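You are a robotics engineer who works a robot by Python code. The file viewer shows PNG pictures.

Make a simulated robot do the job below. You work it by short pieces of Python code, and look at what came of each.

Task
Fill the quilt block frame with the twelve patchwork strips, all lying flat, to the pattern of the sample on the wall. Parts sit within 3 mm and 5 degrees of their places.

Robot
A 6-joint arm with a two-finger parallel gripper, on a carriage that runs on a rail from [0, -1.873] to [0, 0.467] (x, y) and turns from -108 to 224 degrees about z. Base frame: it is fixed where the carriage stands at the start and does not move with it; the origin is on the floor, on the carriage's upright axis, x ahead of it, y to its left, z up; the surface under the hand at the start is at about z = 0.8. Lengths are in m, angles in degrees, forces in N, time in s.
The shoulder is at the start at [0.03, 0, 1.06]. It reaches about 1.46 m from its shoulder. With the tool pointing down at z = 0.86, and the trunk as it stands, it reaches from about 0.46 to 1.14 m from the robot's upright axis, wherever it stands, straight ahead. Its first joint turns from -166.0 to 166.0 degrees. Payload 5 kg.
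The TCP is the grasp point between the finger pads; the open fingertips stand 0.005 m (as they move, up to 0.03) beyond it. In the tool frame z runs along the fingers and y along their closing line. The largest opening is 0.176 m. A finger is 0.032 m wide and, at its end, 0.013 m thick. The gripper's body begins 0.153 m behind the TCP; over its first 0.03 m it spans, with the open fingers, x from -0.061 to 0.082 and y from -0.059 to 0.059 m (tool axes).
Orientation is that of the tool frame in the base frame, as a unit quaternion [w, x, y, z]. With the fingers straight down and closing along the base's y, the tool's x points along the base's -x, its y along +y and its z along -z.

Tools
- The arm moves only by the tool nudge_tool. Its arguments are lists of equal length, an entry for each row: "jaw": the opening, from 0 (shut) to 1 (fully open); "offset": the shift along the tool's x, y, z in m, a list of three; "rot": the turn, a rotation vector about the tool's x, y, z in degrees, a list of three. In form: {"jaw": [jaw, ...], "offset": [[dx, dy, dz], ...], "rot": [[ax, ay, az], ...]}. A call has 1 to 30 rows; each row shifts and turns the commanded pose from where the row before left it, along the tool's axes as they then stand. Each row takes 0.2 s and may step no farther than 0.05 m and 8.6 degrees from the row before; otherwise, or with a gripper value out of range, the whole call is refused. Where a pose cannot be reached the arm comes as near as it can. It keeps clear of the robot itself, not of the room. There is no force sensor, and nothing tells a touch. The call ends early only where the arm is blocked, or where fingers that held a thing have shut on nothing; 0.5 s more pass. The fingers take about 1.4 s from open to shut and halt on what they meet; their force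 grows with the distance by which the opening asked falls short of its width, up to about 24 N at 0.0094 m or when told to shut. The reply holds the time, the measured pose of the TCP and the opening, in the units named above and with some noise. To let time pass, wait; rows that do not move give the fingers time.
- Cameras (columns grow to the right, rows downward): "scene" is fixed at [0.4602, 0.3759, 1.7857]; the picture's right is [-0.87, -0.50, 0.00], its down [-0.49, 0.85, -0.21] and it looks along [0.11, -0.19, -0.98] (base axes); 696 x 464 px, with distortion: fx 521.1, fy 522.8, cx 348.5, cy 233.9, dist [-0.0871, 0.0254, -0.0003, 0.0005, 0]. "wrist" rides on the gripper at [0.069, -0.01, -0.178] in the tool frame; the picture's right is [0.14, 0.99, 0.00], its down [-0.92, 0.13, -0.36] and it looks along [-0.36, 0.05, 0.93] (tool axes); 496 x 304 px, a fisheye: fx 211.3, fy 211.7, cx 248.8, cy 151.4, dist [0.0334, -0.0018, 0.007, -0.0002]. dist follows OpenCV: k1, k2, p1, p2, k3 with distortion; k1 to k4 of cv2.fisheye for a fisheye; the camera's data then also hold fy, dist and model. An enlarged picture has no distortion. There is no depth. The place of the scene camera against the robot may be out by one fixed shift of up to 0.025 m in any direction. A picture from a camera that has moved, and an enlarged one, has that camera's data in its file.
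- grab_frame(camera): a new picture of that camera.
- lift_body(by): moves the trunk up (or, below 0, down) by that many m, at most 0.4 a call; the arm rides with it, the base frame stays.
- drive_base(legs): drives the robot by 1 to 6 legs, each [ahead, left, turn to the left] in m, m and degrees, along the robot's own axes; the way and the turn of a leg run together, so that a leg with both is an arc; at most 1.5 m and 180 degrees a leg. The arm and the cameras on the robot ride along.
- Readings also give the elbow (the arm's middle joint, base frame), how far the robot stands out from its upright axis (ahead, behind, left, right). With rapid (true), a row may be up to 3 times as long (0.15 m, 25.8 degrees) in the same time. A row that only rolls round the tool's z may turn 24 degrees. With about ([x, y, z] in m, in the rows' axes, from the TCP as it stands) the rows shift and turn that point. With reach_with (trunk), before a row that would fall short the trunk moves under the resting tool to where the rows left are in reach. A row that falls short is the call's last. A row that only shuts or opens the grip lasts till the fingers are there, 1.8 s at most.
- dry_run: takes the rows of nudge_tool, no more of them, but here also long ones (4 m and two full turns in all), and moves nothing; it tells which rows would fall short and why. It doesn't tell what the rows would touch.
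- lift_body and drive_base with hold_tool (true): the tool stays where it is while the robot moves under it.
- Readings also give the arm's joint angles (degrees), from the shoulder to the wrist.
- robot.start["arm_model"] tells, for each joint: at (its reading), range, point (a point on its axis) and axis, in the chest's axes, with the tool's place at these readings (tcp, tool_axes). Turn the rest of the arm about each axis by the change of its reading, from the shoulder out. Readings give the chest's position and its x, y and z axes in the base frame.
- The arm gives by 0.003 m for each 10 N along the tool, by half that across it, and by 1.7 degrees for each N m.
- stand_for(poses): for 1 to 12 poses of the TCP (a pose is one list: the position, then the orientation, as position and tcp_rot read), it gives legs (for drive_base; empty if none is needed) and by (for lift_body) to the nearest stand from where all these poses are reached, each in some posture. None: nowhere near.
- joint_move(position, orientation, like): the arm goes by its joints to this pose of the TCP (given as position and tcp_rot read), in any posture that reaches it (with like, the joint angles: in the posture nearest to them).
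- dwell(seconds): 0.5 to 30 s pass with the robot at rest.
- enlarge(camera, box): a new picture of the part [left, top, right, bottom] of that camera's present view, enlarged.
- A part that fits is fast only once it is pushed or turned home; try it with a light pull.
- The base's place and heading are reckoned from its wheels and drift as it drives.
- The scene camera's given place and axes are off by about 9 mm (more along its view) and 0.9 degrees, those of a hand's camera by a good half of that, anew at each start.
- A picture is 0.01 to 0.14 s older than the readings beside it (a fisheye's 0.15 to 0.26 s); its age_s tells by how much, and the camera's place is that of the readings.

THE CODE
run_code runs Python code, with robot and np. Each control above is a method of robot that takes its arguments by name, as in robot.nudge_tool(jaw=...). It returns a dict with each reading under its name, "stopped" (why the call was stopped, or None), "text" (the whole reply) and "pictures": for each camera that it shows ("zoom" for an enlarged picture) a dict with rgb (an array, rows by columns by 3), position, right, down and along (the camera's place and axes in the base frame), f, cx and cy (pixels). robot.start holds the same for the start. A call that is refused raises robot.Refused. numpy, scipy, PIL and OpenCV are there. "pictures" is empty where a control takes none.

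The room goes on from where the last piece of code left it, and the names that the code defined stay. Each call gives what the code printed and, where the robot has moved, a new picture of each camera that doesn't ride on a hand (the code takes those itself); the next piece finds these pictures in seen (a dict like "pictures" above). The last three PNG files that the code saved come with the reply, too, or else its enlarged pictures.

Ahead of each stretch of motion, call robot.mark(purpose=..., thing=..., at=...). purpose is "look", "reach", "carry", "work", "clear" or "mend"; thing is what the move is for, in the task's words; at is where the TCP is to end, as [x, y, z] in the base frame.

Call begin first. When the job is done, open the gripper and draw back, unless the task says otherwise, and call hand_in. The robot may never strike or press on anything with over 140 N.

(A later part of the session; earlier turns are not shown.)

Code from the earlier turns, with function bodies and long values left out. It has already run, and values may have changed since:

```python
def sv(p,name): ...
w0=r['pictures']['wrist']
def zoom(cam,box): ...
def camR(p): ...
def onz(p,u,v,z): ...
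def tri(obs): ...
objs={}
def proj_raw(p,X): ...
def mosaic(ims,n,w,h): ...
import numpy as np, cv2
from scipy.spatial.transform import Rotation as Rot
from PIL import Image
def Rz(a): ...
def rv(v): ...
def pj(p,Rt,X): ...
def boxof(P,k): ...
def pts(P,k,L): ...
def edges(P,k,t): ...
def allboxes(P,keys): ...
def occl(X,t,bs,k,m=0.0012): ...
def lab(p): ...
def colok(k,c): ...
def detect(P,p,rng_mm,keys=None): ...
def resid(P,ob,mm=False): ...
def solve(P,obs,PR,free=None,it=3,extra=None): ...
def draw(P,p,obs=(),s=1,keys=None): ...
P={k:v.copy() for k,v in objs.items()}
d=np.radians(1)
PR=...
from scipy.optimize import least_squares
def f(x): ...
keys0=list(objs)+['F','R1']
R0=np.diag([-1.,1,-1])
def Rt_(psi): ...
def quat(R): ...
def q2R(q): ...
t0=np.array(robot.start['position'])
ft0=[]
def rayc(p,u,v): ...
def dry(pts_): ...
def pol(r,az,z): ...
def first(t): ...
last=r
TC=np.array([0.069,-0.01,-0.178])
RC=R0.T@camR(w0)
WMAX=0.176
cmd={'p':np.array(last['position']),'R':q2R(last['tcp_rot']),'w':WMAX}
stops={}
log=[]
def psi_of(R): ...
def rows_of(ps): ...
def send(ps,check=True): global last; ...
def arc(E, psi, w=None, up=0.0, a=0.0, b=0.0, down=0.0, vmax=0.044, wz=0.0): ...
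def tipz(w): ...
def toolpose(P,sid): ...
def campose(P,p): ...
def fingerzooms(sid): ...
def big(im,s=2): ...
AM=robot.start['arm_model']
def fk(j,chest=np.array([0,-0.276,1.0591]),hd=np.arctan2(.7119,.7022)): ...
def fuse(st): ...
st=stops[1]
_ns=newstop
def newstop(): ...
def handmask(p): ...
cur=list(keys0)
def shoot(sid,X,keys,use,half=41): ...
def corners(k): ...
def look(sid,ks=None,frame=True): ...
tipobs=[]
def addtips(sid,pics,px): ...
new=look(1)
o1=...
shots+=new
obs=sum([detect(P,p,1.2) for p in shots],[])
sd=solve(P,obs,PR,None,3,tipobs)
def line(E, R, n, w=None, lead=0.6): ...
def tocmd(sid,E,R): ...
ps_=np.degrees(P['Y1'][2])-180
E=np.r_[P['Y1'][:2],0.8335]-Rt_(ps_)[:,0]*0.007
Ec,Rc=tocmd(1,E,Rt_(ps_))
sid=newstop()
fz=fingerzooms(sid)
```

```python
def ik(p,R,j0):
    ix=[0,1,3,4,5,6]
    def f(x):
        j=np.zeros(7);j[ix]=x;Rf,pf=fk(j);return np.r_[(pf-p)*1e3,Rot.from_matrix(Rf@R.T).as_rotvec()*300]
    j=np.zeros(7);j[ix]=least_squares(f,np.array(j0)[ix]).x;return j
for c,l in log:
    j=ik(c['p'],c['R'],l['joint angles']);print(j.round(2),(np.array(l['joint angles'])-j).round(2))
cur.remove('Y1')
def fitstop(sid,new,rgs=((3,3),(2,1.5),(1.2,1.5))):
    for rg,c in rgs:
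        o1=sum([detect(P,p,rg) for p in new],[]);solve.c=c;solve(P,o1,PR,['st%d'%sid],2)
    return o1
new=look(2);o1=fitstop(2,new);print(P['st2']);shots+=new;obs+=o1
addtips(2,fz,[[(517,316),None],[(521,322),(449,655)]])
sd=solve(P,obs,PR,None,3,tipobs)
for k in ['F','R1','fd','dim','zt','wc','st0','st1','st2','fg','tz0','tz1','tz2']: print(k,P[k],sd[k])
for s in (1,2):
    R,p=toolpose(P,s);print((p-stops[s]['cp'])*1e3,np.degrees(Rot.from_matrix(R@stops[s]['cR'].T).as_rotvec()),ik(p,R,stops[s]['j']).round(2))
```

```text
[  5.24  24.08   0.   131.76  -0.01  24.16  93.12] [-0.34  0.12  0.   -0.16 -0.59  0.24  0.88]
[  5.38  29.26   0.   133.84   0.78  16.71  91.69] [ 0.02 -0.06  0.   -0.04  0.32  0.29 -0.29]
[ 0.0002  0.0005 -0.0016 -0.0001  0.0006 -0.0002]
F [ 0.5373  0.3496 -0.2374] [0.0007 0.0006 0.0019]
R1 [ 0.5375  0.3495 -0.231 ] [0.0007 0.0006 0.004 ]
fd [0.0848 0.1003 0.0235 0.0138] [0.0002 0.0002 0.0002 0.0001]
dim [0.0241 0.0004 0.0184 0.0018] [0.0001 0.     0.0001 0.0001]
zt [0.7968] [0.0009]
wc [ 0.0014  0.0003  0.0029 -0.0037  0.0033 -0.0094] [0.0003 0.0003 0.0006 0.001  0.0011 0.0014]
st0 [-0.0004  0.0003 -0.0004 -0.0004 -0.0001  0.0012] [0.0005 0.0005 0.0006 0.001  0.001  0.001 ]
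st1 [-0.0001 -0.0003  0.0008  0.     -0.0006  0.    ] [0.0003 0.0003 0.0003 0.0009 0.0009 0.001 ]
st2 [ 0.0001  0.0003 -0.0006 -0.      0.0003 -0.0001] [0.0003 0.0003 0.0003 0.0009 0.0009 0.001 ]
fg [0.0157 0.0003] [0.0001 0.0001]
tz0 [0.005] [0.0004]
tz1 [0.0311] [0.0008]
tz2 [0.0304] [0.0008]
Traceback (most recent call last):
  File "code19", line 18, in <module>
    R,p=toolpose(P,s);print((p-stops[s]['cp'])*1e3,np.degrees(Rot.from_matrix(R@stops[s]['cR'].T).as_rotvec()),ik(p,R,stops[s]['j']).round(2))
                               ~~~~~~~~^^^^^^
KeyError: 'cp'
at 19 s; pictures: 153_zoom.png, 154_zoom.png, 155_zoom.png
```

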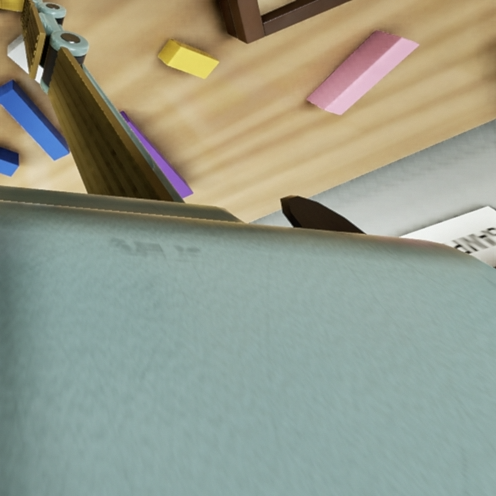

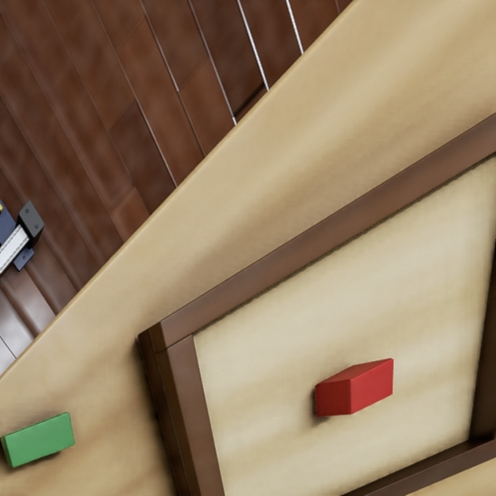

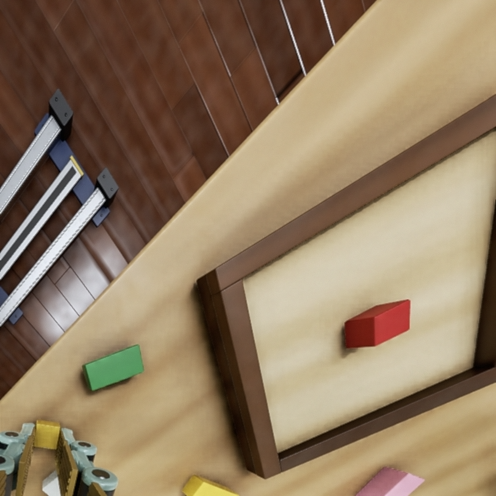

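```python
stops[1]['cp']=log[0][0]['p'];stops[1]['cR']=log[0][0]['R']
def boxof(P,k):
    pit,gap,H,r=P['dim']; zt=P['zt'][0]; n=int(k[1]); o=P[k]
    if k[0]=='R': H=H+P['rh'][0]
    h=np.array([n*pit-gap,pit-gap,H])/2
    if 'h' in k:
        R,t=toolpose(P,int(k[3:])); return t+R@o[:3],R@rv(o[3:])@RH,h
    z0=zt+(P['fd'][3] if (k[0]=='R' or '@' in k) else 0)
    return np.array([o[0],o[1],z0+H/2]),Rz(o[2]),h
RH=R0.T@Rz(np.pi/2)
def colok(k,c):
    L,a,b=c.T; k=k[0]; s=70/(L+16); a=a*s;b=b*s
    if k=='Y': return (b>33)&(a<0.25*b)
    if k=='G': return (a<-12)
    if k=='K': return (a>5)&(b<1.2*a)&(b>-12)&(L>20)
    if k=='B': return (b<-12)&(a<0.7*-b)
    if k=='P': return (a>17)&(b<-6)
    if k=='W': return (np.hypot(a,b)<20)&(L>35)&(a>-5)
    if k=='R': return (a>25)&(b>6)
    return np.ones(len(c),bool)
CELL={'Y1':(2,3,'u'),'Y2':(2.5,4,'r'),'G2':(4,3.5,'d'),'G3':(3,2,'l'),'K3':(1,3,'u'),'K4':(2.5,5,'r'),'B4':(5,3.5,'d'),'B5':(3,1,'l'),'W5':(0,3,'u'),'W6':(2.5,6,'r'),'P6':(6,3.5,'d'),'P7':(3,0,'l')}
OUT={'u':(1,0,0),'d':(-1,0,0),'l':(0,1,0),'r':(0,-1,0)}
NAME={k:('short ' if i%2==0 else 'long ')+{'Y':'yellow','G':'green','K':'pink','B':'blue','W':'white','P':'purple'}[k[0]]+' patchwork strip' for i,k in enumerate(CELL)}
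def target(k):
    r,c,o=CELL[k];p=P['dim'][0];RF=Rz(P['F'][2])
    return np.r_[P['F'][:2],P['zt'][0]+P['fd'][3]+P['dim'][2]/2]+RF@[(3-r)*p,(3-c)*p,0],RF@np.array(OUT[o],float)
def heldfit(sid,k,prior,sig):
    kh='%sh%d'%(k,sid);P[kh]=np.array(prior,float);PR[kh]=(P[kh].copy(),sig);c,R,h=boxof(P,kh);n=int(k[1]);m=(n+1)//2
    pics=[]
    for s in (np.linspace(-1,1,m) if m>1 else [0]):
        p=shoot(sid,(c+R[:,0]*s*(h[0]-0.022))[None],[kh],[kh]);p.pop('mask');pics.append(p)
    for rg,c_ in((3.5,5),(2,2),(1,1.5)):
        o=sum([detect(P,p,rg) for p in pics],[]);solve.c=c_;sd=solve(P,o,PR,[kh],2)
    print(kh,(P[kh][:3]*1e3).round(2),np.degrees(P[kh][3:]).round(2),'sd',(sd[kh][:3]*1e3).round(2))
    return kh,pics,o
R,t=toolpose(P,2);cz=R.T@(np.r_[P['Y1'][:2],P['zt'][0]+P['dim'][2]/2]-t);print(cz)
kh,pics,o=heldfit(2,'Y1',[cz[0],0,cz[2],0,0,0],[.002,.0005,.0002,.2*d,.3*d,.5*d]);hold=P[kh].copy()
T,out=target('Y1');psi=np.degrees(P['F'][2]);E=T-Rt_(psi)@hold[:3]
robot.mark(purpose='carry',thing=NAME['Y1'],at=E.tolist())
send(arc(E+out*0.002+[0,0,0.024],psi,up=0.012,a=0.06,b=0.04))
sid=newstop();new=look(sid);o1=fitstop(sid,new);print(P['st%d'%sid]);shots+=new;obs+=o1
def gsolve(it=2): return solve(P,obs,PR,[k for k in P if not(k[0].isupper() and 'h' in k)],it,tipobs)
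sd=gsolve()
for k in ['F','R1','fd','dim','zt','wc','st1','st2','st3','tz1','tz2']: print(k,P[k],sd[k])
kh,pics2,o2=heldfit(sid,'Y1',hold,[.001,.0005,.0004,.2*d,.5*d,.5*d])
def report(k,kh):
    c,R,h=boxof(P,kh);T,out=target(k);RF=Rz(P['F'][2]);e=RF.T@(c-T)*1e3;a=(np.degrees(np.arctan2(R[1,0],R[0,0])-P['F'][2])+45)%90-45
    print(kh,'off (up,left,z) mm',e.round(2),'yaw',round(a,2),'tilt',np.degrees((RF.T@R[:,2])[:2]).round(2));return e,a
report('Y1',kh)
def perr(s):
    R,p=toolpose(P,s);print(s,'actual-cmd',((p-stops[s]['cp'])*1e3).round(2),np.degrees(Rot.from_matrix(R@stops[s]['cR'].T).as_rotvec()).round(2),(ik(p,R,stops[s]['j'])-ik(stops[s]['cp'],stops[s]['cR'],stops[s]['j'])).round(2))
for s in(1,2,3):perr(s)
Image.fromarray(mosaic([draw(P,p,o1) for p in new[-4:]]+[draw(P,p,o+o2) for p in pics+pics2],3,496,496)).save('a.png')
```

```text
[0.0079 0.0019 0.0277]
Y1h2 [ 7.9  -0.04 27.68] [-0.01  0.08  0.02] sd [0.09 0.08 0.19]
t 21.2 rows 10 cmd [0.5704 0.3416 0.8714] -13.6 err mm [-0.1 -0.2 -0.9] deg [ 0.    0.   -0.06] w 0.0237 None
stop 3 cam-cmd mm [-0.2 -0.3 -0.6] [-0.12 -0.08  0.01]
   fk-cmd [-0.5 -0.9 -1.7] [-2.0, 41.0, 0.0, 96.6, -0.2, 42.5, 61.1]
[-0.0001  0.002   0.0002 -0.0057  0.0034  0.0025]
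F [ 0.5375  0.3482 -0.2397] [0.0004 0.0003 0.0013]
R1 [ 0.5376  0.3482 -0.2354] [0.0004 0.0003 0.0034]
fd [0.0845 0.0999 0.0237 0.0138] [0.0001 0.0002 0.0001 0.0001]
dim [0.024  0.0004 0.0182 0.0018] [0.     0.     0.0001 0.0001]
zt [0.7975] [0.0008]
wc [ 0.0011  0.0009  0.003  -0.0025  0.0011 -0.0087] [0.0003 0.0002 0.0006 0.0008 0.0009 0.0011]
st1 [-0.0001 -0.0006  0.0008  0.0006 -0.0022 -0.001 ] [0.0003 0.0003 0.0002 0.0008 0.0008 0.0008]
st2 [ 0.0001  0.     -0.0004  0.0007 -0.0012 -0.0012] [0.0003 0.0003 0.0002 0.0008 0.0008 0.0008]
st3 [ 0.0001  0.0005  0.0002 -0.0039  0.0023  0.0015] [0.0003 0.0003 0.0002 0.0008 0.0008 0.0008]
tz1 [0.0309] [0.0008]
tz2 [0.0302] [0.0008]
Y1h3 [ 7.97 -0.02 27.7 ] [-0.02 -0.01 -0.02] sd [0.12 0.08 0.35]
Y1h3 off (up,left,z) mm [ 1.31  1.2  22.44] yaw 0.23 tilt [0.02 0.31]
1 actual-cmd [-0.39  1.28  0.53] [-0.25 -0.11 -0.03] [-0.29  0.    0.   -0.13 -0.64  0.21  0.91]
2 actual-cmd [-1.36 -0.42  0.13] [-0.06  0.14 -0.03] [-0.03 -0.03  0.    0.06  0.15  0.11 -0.08]
3 actual-cmd [-0.19  0.05 -0.91] [-0.32  0.1   0.08] [-0.07  0.16  0.   -0.23 -0.2   0.37  0.14]
at 21 s; pictures: scene, a.png
```

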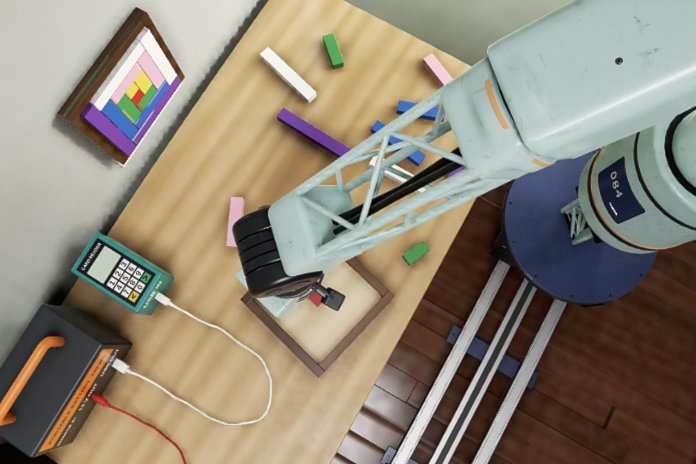

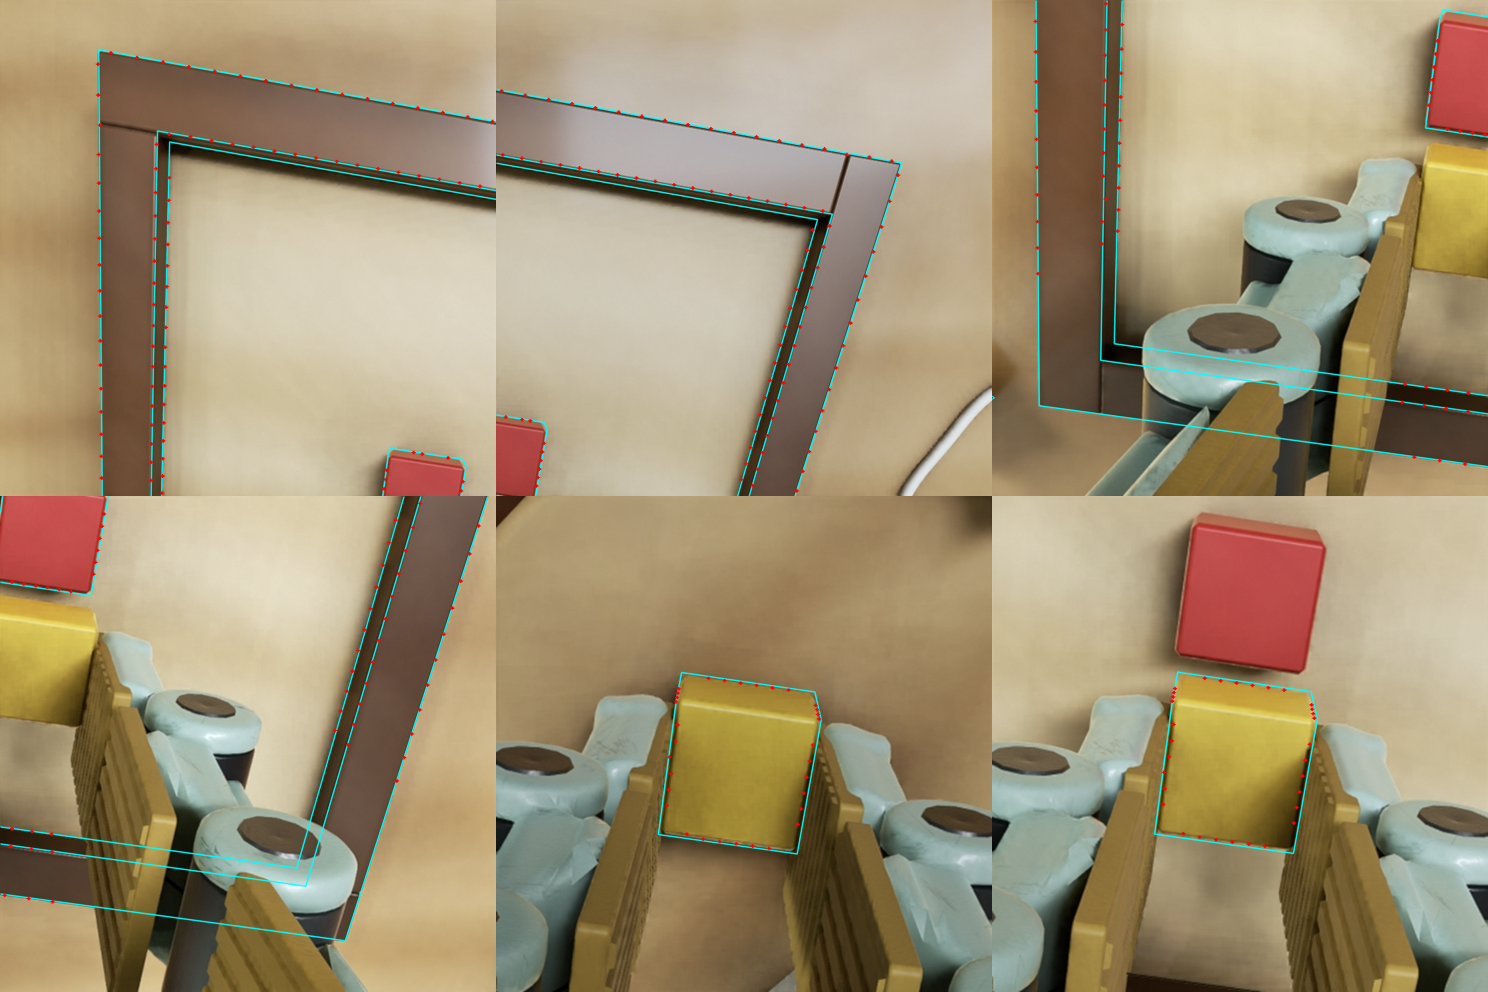

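```python
SP=[.0008]*3+[.2*d]*3
for s in(1,2,3): PR['st%d'%s]=(np.zeros(6),SP)
PR['st0']=(np.zeros(6),[.005,.005,.001,.2*d,.2*d,.6*d])
_ns2=newstop
def newstop():
    sid=_ns2();PR['st%d'%sid]=(np.zeros(6),SP);return sid
tipobs+=[(lambda P:(P['tz2']-0.03)/0.0004,['tz2'])]
sd=gsolve()
for k in ['F','R1','fd','dim','zt','wc','st1','st2','st3','tz0','tz1','tz2']: print(k,P[k],sd[k])
solve(P,o2,PR,[kh]);report('Y1',kh)
def placecmd(k,kh,out_mm=0,dz_mm=0,along=(0,0),g=1.0):
    sid=int(kh[3:]);c,R,h=boxof(P,kh);T,out=target(k);Ra,pa=toolpose(P,sid)
    yaw=np.arctan2(R[1,0],R[0,0]);yt=P['F'][2]+np.round((yaw-P['F'][2])/(np.pi/2))*np.pi/2
    v=Rot.from_matrix(Rz(yt)@R.T).as_rotvec();v[:2]*=g;D=rv(v)
    Tt=T+out*out_mm*1e-3+[0,0,dz_mm*1e-3]+Rz(P['F'][2])@np.r_[along,0]*1e-3
    return tocmd(sid,Tt+D@(pa-c),D@Ra)
def measure(k,hold,keep=False,pic=True):
    global obs,shots
    sid=newstop();kh,pics,o2=heldfit(sid,k,hold,[.001,.0005,.0004,.2*d,.5*d,.5*d])
    new=look(sid,[k_ for k_ in cur if k_ in objs and np.linalg.norm(P[k_][:2]-cmd['p'][:2])<0.3])
    for p in new: p['keys']=p['keys']+[kh]
    o1=fitstop(sid,new)
    if keep: obs+=o1;shots+=new;gsolve();solve(P,o2,PR,[kh])
    e,a=report(k,kh);perr(sid);stops[sid].update(o1=o1,new=new,pics=pics,o2=o2)
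    if pic: Image.fromarray(mosaic([draw(P,p,o1) for p in new[-4:]]+[draw(P,p,o2) for p in (pics[0],pics[-1])],3,496,496)).save('a.png')
    return kh,e,a
Ec,Rc=placecmd('Y1',kh,0.6,0.6)
send(line(Ec,Rc,5,lead=0.3))
kh,e,a=measure('Y1',hold)
```

```text
F [ 0.5374  0.3483 -0.2393] [0.0007 0.0006 0.0021]
R1 [ 0.5376  0.3483 -0.2353] [0.0007 0.0006 0.0038]
fd [0.0846 0.0999 0.0237 0.0137] [0.0002 0.0003 0.0001 0.0001]
dim [0.024  0.0004 0.0182 0.0018] [0.0001 0.     0.0001 0.0001]
zt [0.7977] [0.0011]
wc [ 0.0012  0.0007  0.0028 -0.0026  0.0017 -0.0092] [0.0004 0.0004 0.0006 0.0017 0.0018 0.0014]
st1 [-0.0001 -0.0006  0.0009  0.0004 -0.0021 -0.0013] [0.0005 0.0005 0.0004 0.0017 0.0017 0.0018]
st2 [ 0.0001 -0.0001 -0.0004  0.0004 -0.0013 -0.0015] [0.0005 0.0005 0.0005 0.0017 0.0017 0.0018]
st3 [ 0.0001  0.0007  0.0003 -0.0045  0.0026  0.0012] [0.0006 0.0006 0.0004 0.0017 0.0017 0.0018]
tz0 [0.0049] [0.0004]
tz1 [0.0309] [0.0006]
tz2 [0.0301] [0.0004]
Y1h3 off (up,left,z) mm [ 1.34  1.24 22.39] yaw 0.21 tilt [0.05 0.35]
t 22.3 rows 5 cmd [0.5693 0.3404 0.8497] -13.82 err mm [0.7 0.6 0.1] deg [ 0.   -0.02  0.15] w 0.0237 None
stop 4 cam-cmd mm [-0.4  0.6 -0. ] [ 0.13 -0.04  0.13]
   fk-cmd [-1.1 -0.2 -0.7] [-1.9, 42.0, 0.0, 97.7, 0.4, 40.0, 60.6]
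Y1h4 [ 8.05 -0.12 27.74] [ 0.01  0.05 -0.11] sd [0.17 0.07 0.37]
Y1h4 off (up,left,z) mm [ 0.37 -0.02  2.3 ] yaw 0.19 tilt [ 0.13 -0.51]
4 actual-cmd [-0.33  0.03  0.92] [0.2  0.09 0.19] [ 0.07 -0.1   0.    0.08  0.32 -0.07 -0.5 ]
at 22 s; pictures: scene, a.png
```

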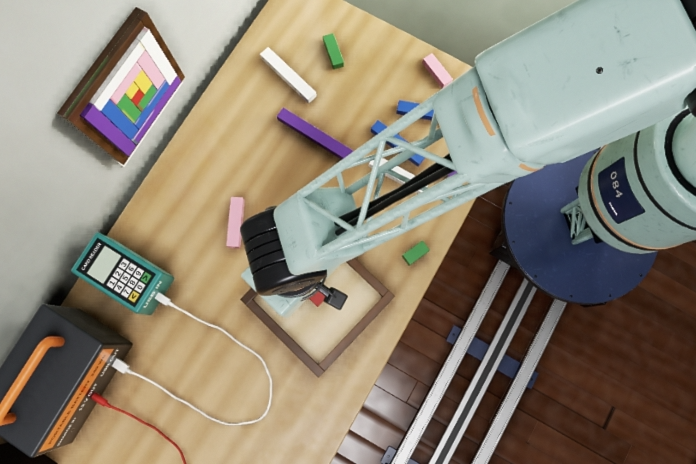

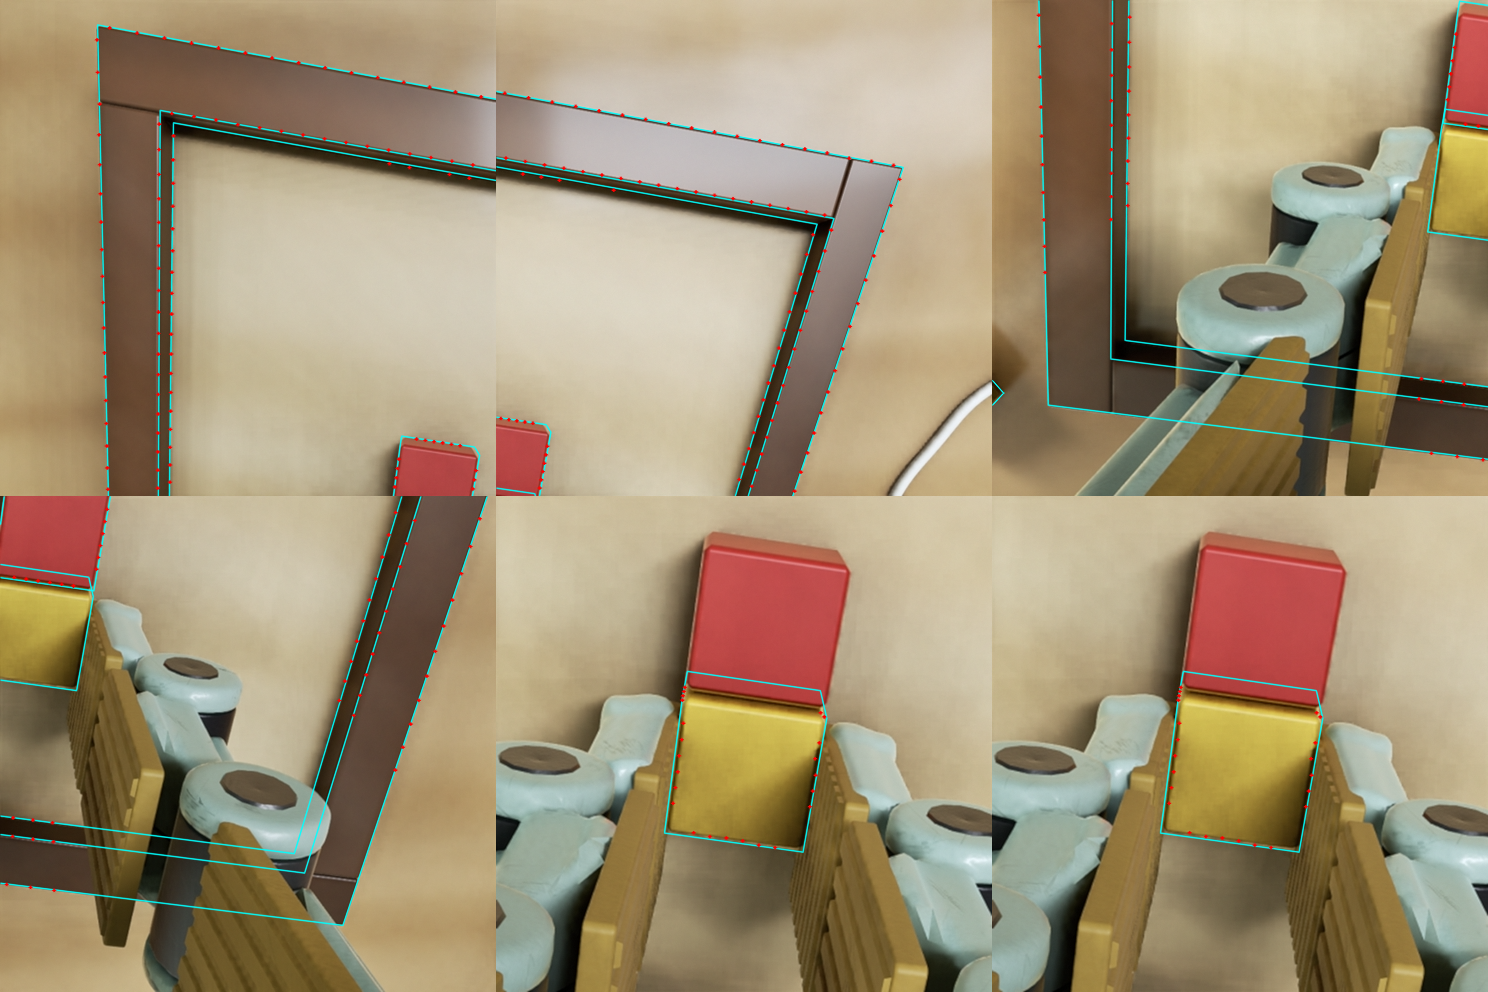

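```python
kh,e,a=measure('Y1',hold);print(stops[4]['raw']['age_s'],stops[5]['raw']['age_s'],stops[5]['pics'][0]['age_s'],P['st4'],P['st5'])
for o in stops[5]['o1']: r=resid(P,o,True);print(o[1],len(r),r.mean().round(2),r.std().round(2))
```

```text
stop 5 cam-cmd mm [-0.4  0.6 -0. ] [ 0.13 -0.04  0.13]
   fk-cmd [-1.1 -0.2 -0.7] [-1.9, 42.0, 0.0, 97.7, 0.4, 40.0, 60.6]
Y1h5 [ 8.11 -0.11 27.68] [-0.    0.1  -0.06] sd [0.16 0.07 0.37]
Y1h5 off (up,left,z) mm [ 0.32 -0.01  2.36] yaw 0.15 tilt [ 0.18 -0.53]
5 actual-cmd [-0.33  0.03  0.92] [0.2  0.09 0.19] [ 0.07 -0.1   0.    0.09  0.32 -0.07 -0.5 ]
0.157 0.157 0.157 [-0.     -0.0003  0.0011  0.0026  0.001   0.0004] [-0.     -0.0003  0.0011  0.0026  0.001   0.0004]
P7 24 0.08 0.06
G2 48 -0.01 0.11
W5 76 0.01 0.26
Y2 28 0.05 0.08
K4 43 0.1 0.05
F 90 -0.04 0.22
R1 13 0.06 0.05
F 85 -0.05 0.26
R1 11 0.08 0.08
F 37 -0.04 0.15
R1 8 0.21 0.07
F 40 0.0 0.17
R1 12 0.1 0.03
at 22 s; pictures: a.png
```

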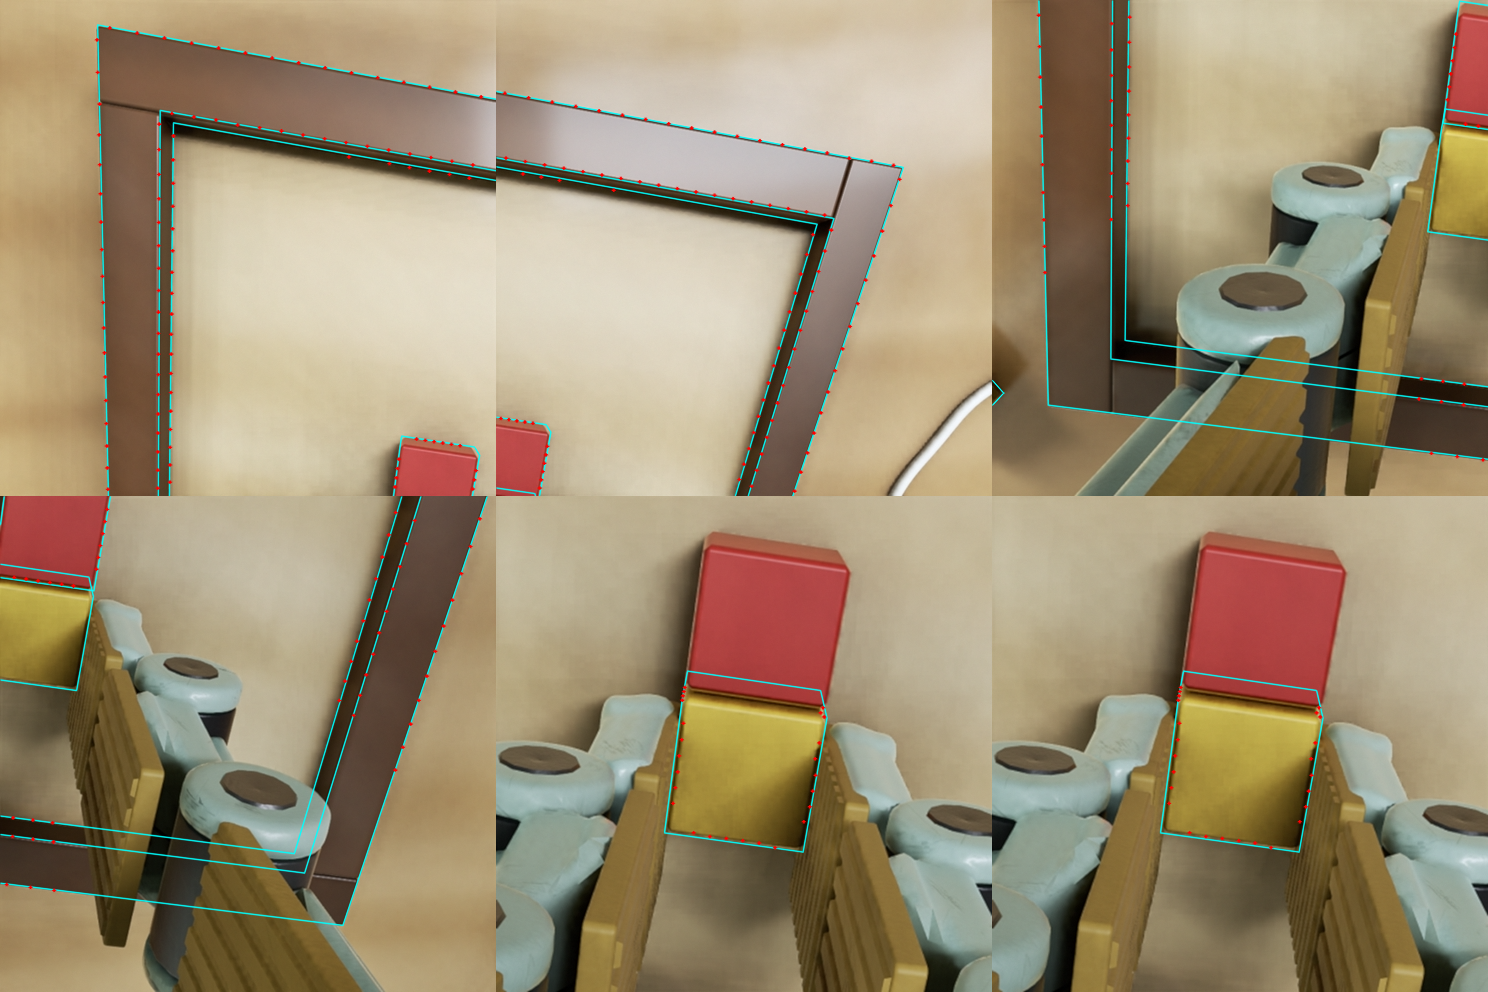

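```python
last=robot.dwell(seconds=0.5);print(last['time'],last['position'],last['joint angles'])
kh,e,a=measure('Y1',hold);print(P['st6'])
```

```text
22.8 [0.5699, 0.3408, 0.8498] [-1.9, 42.0, 0.0, 97.7, 0.4, 39.9, 60.7]
stop 6 cam-cmd mm [-0.5  0.4 -0.1] [ 0.15 -0.07  0.13]
   fk-cmd [-0.6  0.3 -0.7] [-1.9, 42.0, 0.0, 97.7, 0.4, 39.9, 60.7]
Y1h6 [ 7.83 -0.1  27.71] [ 0.01  0.05 -0.08] sd [0.18 0.07 0.37]
Y1h6 off (up,left,z) mm [ 0.6  -0.07  0.68] yaw 0.16 tilt [ 0.11 -0.55]
6 actual-cmd [-0.36 -0.06 -0.73] [0.24 0.06 0.19] [ 0.07 -0.02  0.    0.18  0.32 -0.29 -0.51]
[-0.0002 -0.0004 -0.0005  0.0018  0.0011  0.0011]
at 23 s; pictures: scene, a.png
```

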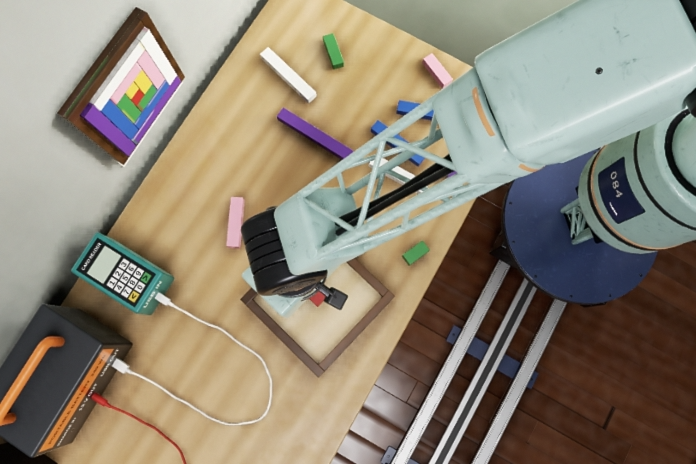

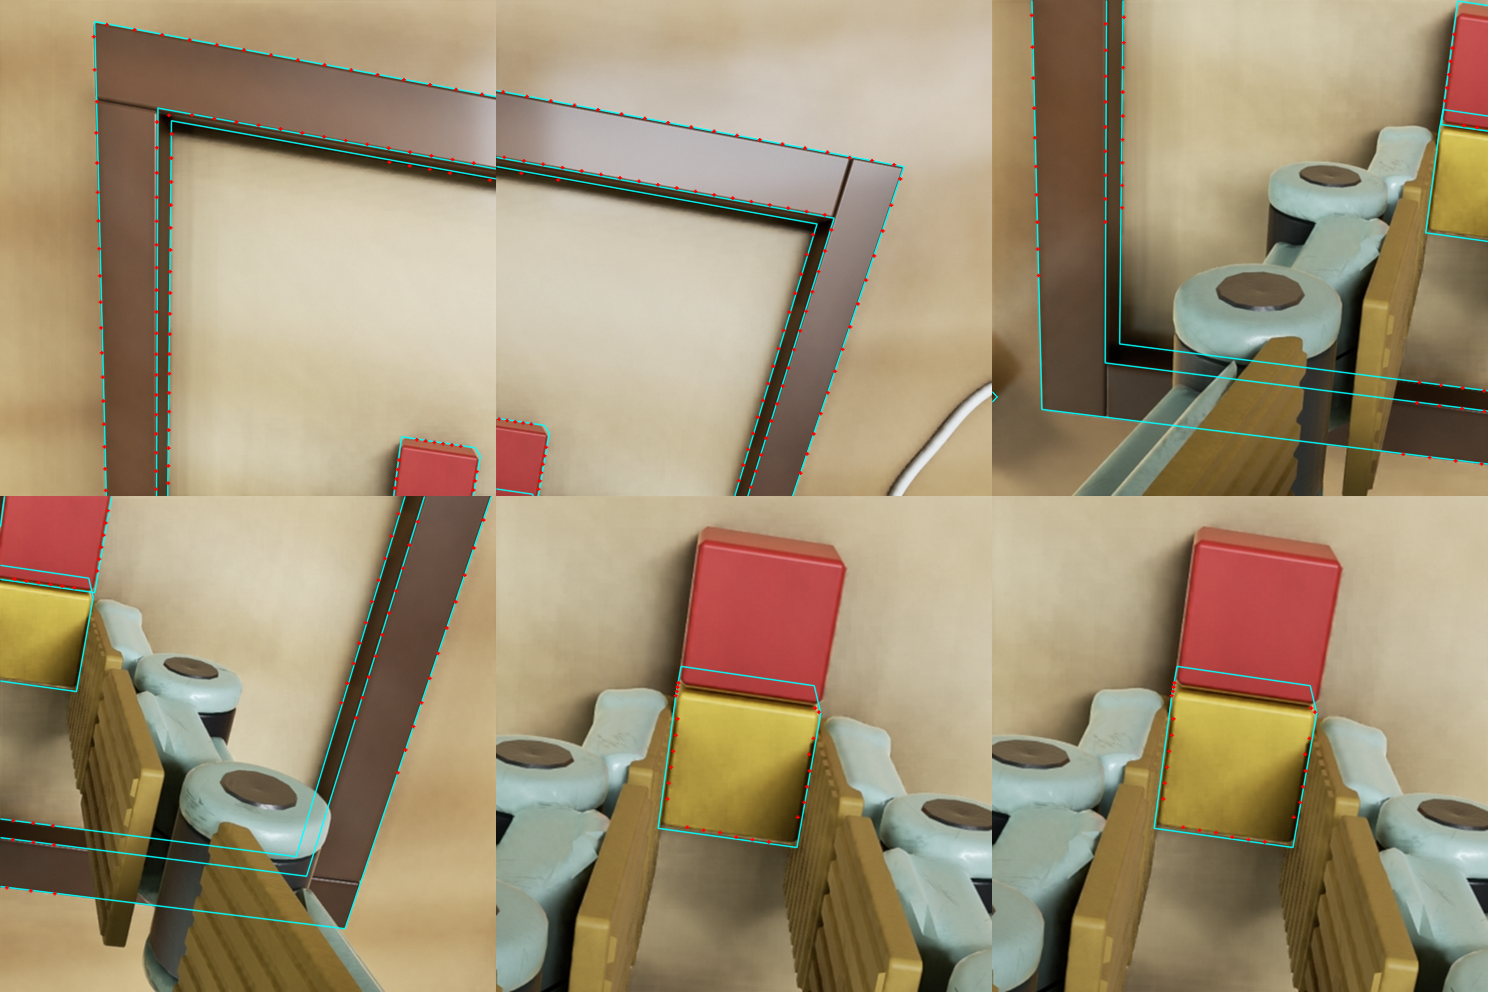

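```python
for s in(1,3): PR['st%d'%s]=(np.zeros(6),[.002]*3+[.3*d]*3)
obs+=stops[6]['o1'];shots+=stops[6]['new']
for s in(4,5): P.pop('st%d'%s)
def tipz(w,L=0.09,w0=0.052): return 0.0305-L+np.sqrt(L*L-((w-w0)/2)**2)
def settle():
    global last
    last=robot.dwell(seconds=0.5)
def Lof(k): return int(k[1])*P['dim'][0]-P['dim'][1]
PLACE={'Y1':0,'Y2':-90,'G2':0,'G3':90,'K3':0,'K4':90,'B4':0,'B5':90,'W5':0,'W6':90,'P6':0,'P7':90}
TIPH={k:0.008 for k in CELL}
def ppsi(k): return np.degrees(P['F'][2])+PLACE[k]
def grasp(k):
    a=np.degrees(P[k][2])-90;psi=a+180*np.round((ppsi(k)-a)/180)
    sx=-0.007*np.sign(target(k)[1]@Rt_(ppsi(k))[:,0])
    return np.r_[P[k][:2],P['zt'][0]+TIPH[k]+tipz(Lof(k))]-Rt_(psi)[:,0]*sx,psi
def release_next(k,kh,nk,out_mm=0.1,dz=-0.1,along=(0,0),extra=0.010):
    global obs,shots
    Ec,Rc=placecmd(k,kh,out_mm,dz,along,g=0.7)
    robot.mark(purpose='carry',thing=NAME[k],at=Ec.tolist())
    send([(Ec,Rc,cmd['w'])])
    robot.mark(purpose='clear',thing=NAME[k],at=(Ec+[0,0,0.02]).tolist())
    send([(Ec,Rc,min(WMAX,Lof(k)+extra))])
    T,_=target(k);c,R,h=boxof(P,kh);P[k+'@']=np.array([T[0],T[1],P['F'][2]+(np.pi/2 if CELL[k][2] in 'ud' else 0)]);cur.append(k+'@')
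    if nk: return goto_pick(nk)
def goto_pick(nk):
    global obs,shots
    E,psi=grasp(nk);robot.mark(purpose='reach',thing=NAME[nk],at=E.tolist())
    send(arc(E+[0,0,0.028],psi,min(WMAX,Lof(nk)+0.014),up=0.018,a=0.05,b=0.04));settle()
    sid=newstop();new=look(sid,[k_ for k_ in cur if k_ in objs and np.linalg.norm(P[k_][:2]-cmd['p'][:2])<0.3],frame=np.linalg.norm(P['F'][:2]-cmd['p'][:2])<0.25)
    for p in new: p['use']=[k_ for k_ in p['use'] if '@' not in k_]
    o1=fitstop(sid,new);obs+=o1;shots+=new;sd=gsolve();perr(sid);stops[sid].update(o1=o1,new=new)
    print('grasp moved by',((grasp(nk)[0]-E)*1e3).round(2),round(grasp(nk)[1]-psi,2),'zt',P['zt'],'dim',P['dim']*1e3,'fd',P['fd']*1e3)
    return sid
def scenecheck(name='b.png'):
    p=zoom('scene',[222,235,414,363]);p.update(stop='scene',keys=list(cur));ks=[k for k in cur if '@' in k];ps=[p]
    for box in ([260,225,376,302],[280,260,396,337],[260,295,376,372],[240,260,356,337]):
        q=zoom('scene',box);q.update(stop='scene',keys=list(cur));ps.append(q)
    for rg,c in((1.5,2),(1,1.5)):
        o=sum([detect(P,q,rg,ks) for q in ps[1:]],[]);solve.c=c;sd=solve(P,o,{k:(P[k].copy(),[.002,.002,.03]) for k in ks},ks,2)
    for k in ks: report(k[:2],k)
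    Image.fromarray(big(p['rgb'])).save(name)
sid=release_next('Y1',kh,'Y2');scenecheck()
fz=fingerzooms(sid)
def tipdraw(sid):
    ims=[]
    for s,p in zip((-1,1),stops[sid]['fz']):
        im=draw(P,p,(),2,keys=[k for k in cur if k in objs]);R,t=toolpose(P,sid);w=stops[sid]['w']
        uv=pj(p,campose(P,p),np.array([t+R@np.array([x*P['fg'][0],s*(w/2+P['fg'][1]),tipz(w)]) for x in(1,-1)]))[0]*2+.5;print(uv.round(0).tolist())
        for q in uv: cv2.circle(im,tuple(int(x) for x in q),2,(255,0,0),-1)
        ims.append(im)
    Image.fromarray(ims[0]).save('a.png');Image.fromarray(ims[1]).save('c.png')
tipdraw(sid)
```

```text
t 23.3 rows 1 cmd [0.5688 0.3408 0.8489] -13.98 err mm [ 0.3 -2.  -0.5] deg [-0.26  0.27 -0.27] w 0.0237 None
t 23.9 rows 1 cmd [0.5688 0.3408 0.8489] -13.98 err mm [ 0.2 -1.8 -0.5] deg [-0.26  0.27 -0.16] w 0.034 None
t 26.4 rows 10 cmd [0.6052 0.1754 0.8642] -65.32 err mm [-0.1 -1.7  1.5] deg [0.03 0.25 0.07] w 0.0616 None
stop 7 cam-cmd mm [ 1.3 -1.   1.6] [-0.04  0.02  0.08]
   fk-cmd [ 0.1 -0.7  0.1] [9.1, 36.1, 0.0, 109.0, 0.1, 34.9, 101.4]
7 actual-cmd [ 0.41 -1.21  0.81] [-0.01  0.02  0.15] [ 0.1  -0.07  0.    0.02  0.01  0.07 -0.25]
grasp moved by [0.24 0.21 0.38] -0.0 zt [0.7981] dim [24.0448  0.4722 18.1282  1.7219] fd [ 84.6566 100.0475  23.7151  13.6385]
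Y1@ off (up,left,z) mm [ 0.09 -0.82  0.  ] yaw -0.41 tilt [0. 0.]
[[533.0, 328.0], [500.0, 661.0]]
[[509.0, 330.0], [440.0, 656.0]]
at 27 s; pictures: scene, b.png, a.png, c.png
```

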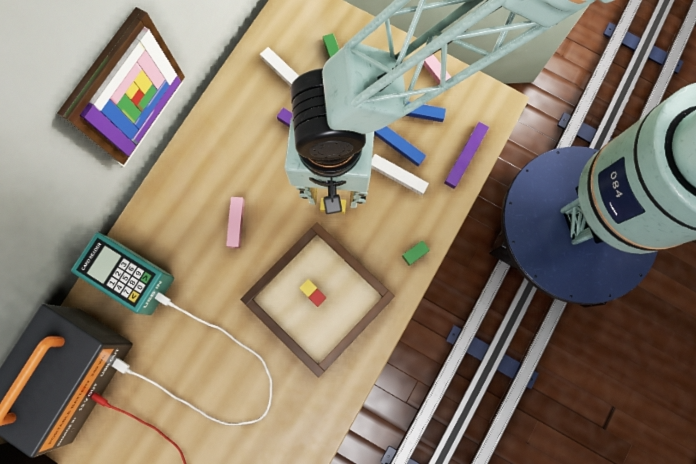

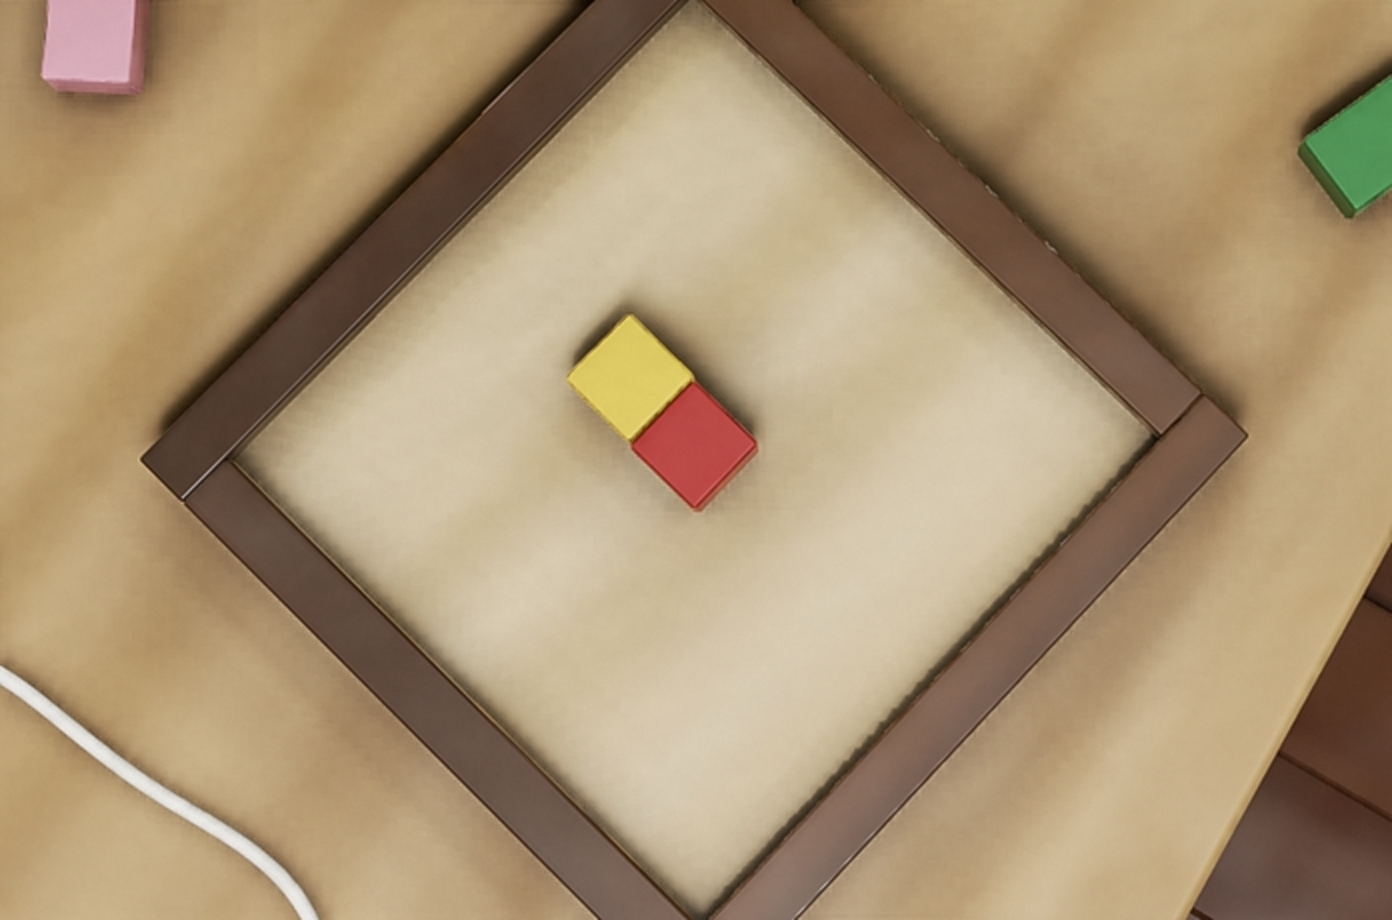

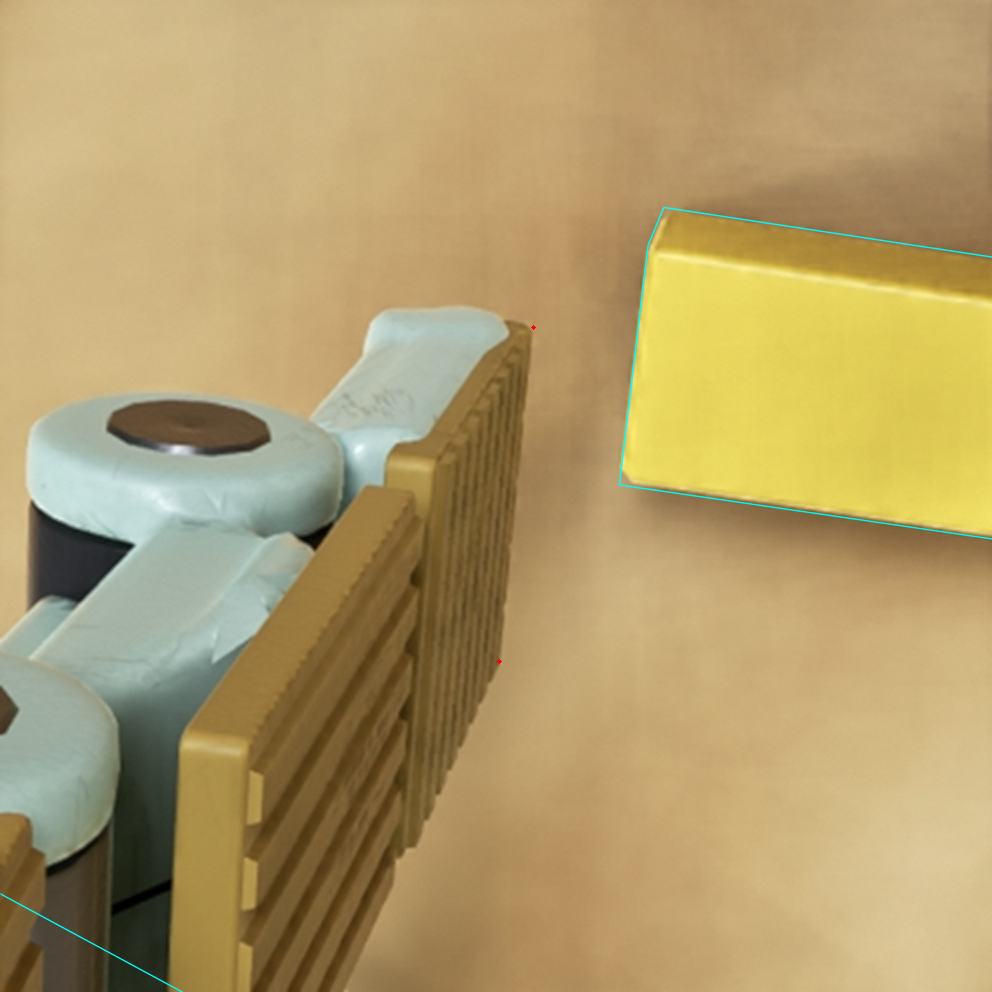

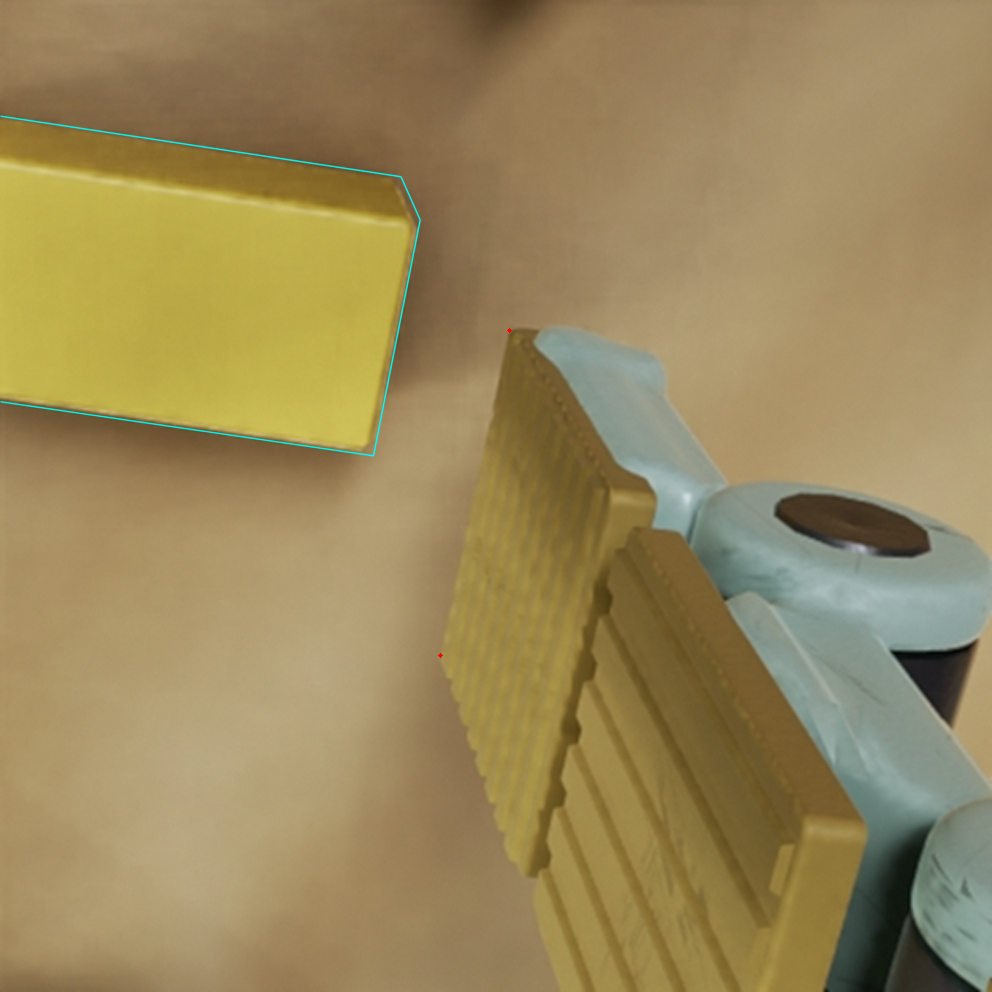

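```python
def jlog(a=0):
    jp=None
    for i,(c,l) in enumerate(log):
        j=ik(c['p'],c['R'],l['joint angles'])
        if i>=a and jp is not None: print(i,'move',np.delete(j-jp,2).round(2),'err',np.delete(np.array(l['joint angles'])-j,2).round(2))
        jp=j
def pick_carry(k,sid,hover=0.023):
    global hold
    E,psi=grasp(k);R,p=toolpose(P,sid);Ec=E-0.5*(p-cmd['p']);Rc=Rt_(psi)
    robot.mark(purpose='reach',thing=NAME[k],at=E.tolist())
    send(line(Ec,Rc,4)+[(Ec,Rc,cmd['w']),(Ec,Rc,Lof(k)-0.008)])
    assert abs(last['grip_width']-Lof(k))<0.002
    cur.remove(k);s=newstop();new=look(s,[k_ for k_ in cur if k_ in objs and np.linalg.norm(P[k_][:2]-cmd['p'][:2])<0.3],frame=False)
    for p in new: p['keys']=p['keys']+[k]
    if new: fitstop(s,new)
    R,t=toolpose(P,s);cz=R.T@(np.r_[P[k][:2],P['zt'][0]+P['dim'][2]/2]-t);print('expected in hand',(cz*1e3).round(1))
    kh,pics,o=heldfit(s,k,[cz[0],0,cz[2],0,0,0],[.002,.0005,.0005,.2*d,.3*d,.5*d]);hold=P[kh].copy();fingerzooms(s)
    assert abs(hold[0])>0.0052
    T,out=target(k);psi=ppsi(k);E=T-Rt_(psi)@hold[:3]
    robot.mark(purpose='carry',thing=NAME[k],at=E.tolist())
    send(arc(E+out*0.0005+[0,0,hover],psi,up=0.022,a=0.05,b=0.035,down=0.005));settle()
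    return measure(k,hold,keep=True)
_look=look
def look(sid,ks=None,frame=True):
    new=_look(sid,ks,frame)
    for p in new: p['use']=[k_ for k_ in p['use'] if '@' not in k_]
    return new
kh,e,a=pick_carry('Y2',sid);jlog()
```

```text
t 28.7 rows 6 cmd [0.6052 0.1762 0.8362] -65.32 err mm [-1.2  0.9  0.9] deg [0.   0.   0.23] w 0.0474 None
stop 8 cam-cmd mm [-0.5  0.7  0.8] [0.03 0.07 0.13]
   fk-cmd [-0.7 -0.6 -0.3] [9.0, 38.1, 0.0, 109.6, 0.1, 32.4, 101.5]
expected in hand [ 6.4  0.2 29.8]
Y2h8 [ 6.28 -0.05 29.54] [ 0.01  0.14 -0.05] sd [0.12 0.07 0.36]
t 31.0 rows 9 cmd [0.542  0.3158 0.8733] -103.68 err mm [ 0.7  0.3 -1.1] deg [-0.09 -0.07  0.12] w 0.0474 None
stop 9 cam-cmd mm [-0.9  0.6 -1. ] [-0.2   0.06  0.17]
   fk-cmd [-0.1  0.6 -1.3] [-2.3, 38.5, 0.0, 102.0, -0.2, 39.6, 151.3]
Y2h9 [ 6.32 -0.06 29.5 ] [ 0.02  0.46 -0.09] sd [0.1  0.06 0.3 ]
Y2h9 off (up,left,z) mm [-0.15 -0.25 22.8 ] yaw 0.25 tilt [-0.13 -0.36]
9 actual-cmd [-0.1   0.37 -0.49] [-0.15 -0.12  0.17] [-0.11  0.05  0.   -0.04 -0.3   0.01  0.16]
1 move [ 0.15  5.18  2.09  0.79 -7.44 -1.43] err [ 0.02 -0.06 -0.04  0.32  0.29 -0.29]
2 move [ -7.34  11.65 -37.32  -0.79  25.84 -30.73] err [-0.04  0.09  0.07 -0.19 -0.06  0.14]
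3 move [ 0.05  1.08  1.08  0.18 -2.49  0.02] err [ 0.01  0.01  0.09  0.22 -0.06 -0.38]
4 move [-0.15  0.15 -0.24 -0.4   0.39  0.61] err [ 0.06  0.05 -0.07  0.02  0.25  0.11]
5 move [-0. -0.  0.  0. -0.  0.] err [-0.04  0.15 -0.07  0.02  0.25  0.21]
6 move [11.08 -6.02 11.6   0.21 -5.55 40.09] err [ 0.17 -0.02  0.13  0.31  0.   -0.49]
7 move [-0.05  1.97  0.59 -0.   -2.56  0.05] err [ 0.02  0.01  0.04  0.11  0.06 -0.24]
8 move [-11.18   0.26  -7.45   0.     7.19  49.54] err [ 0.01  0.15 -0.11 -0.09  0.07  0.02]
at 31 s; pictures: scene, a.png
```

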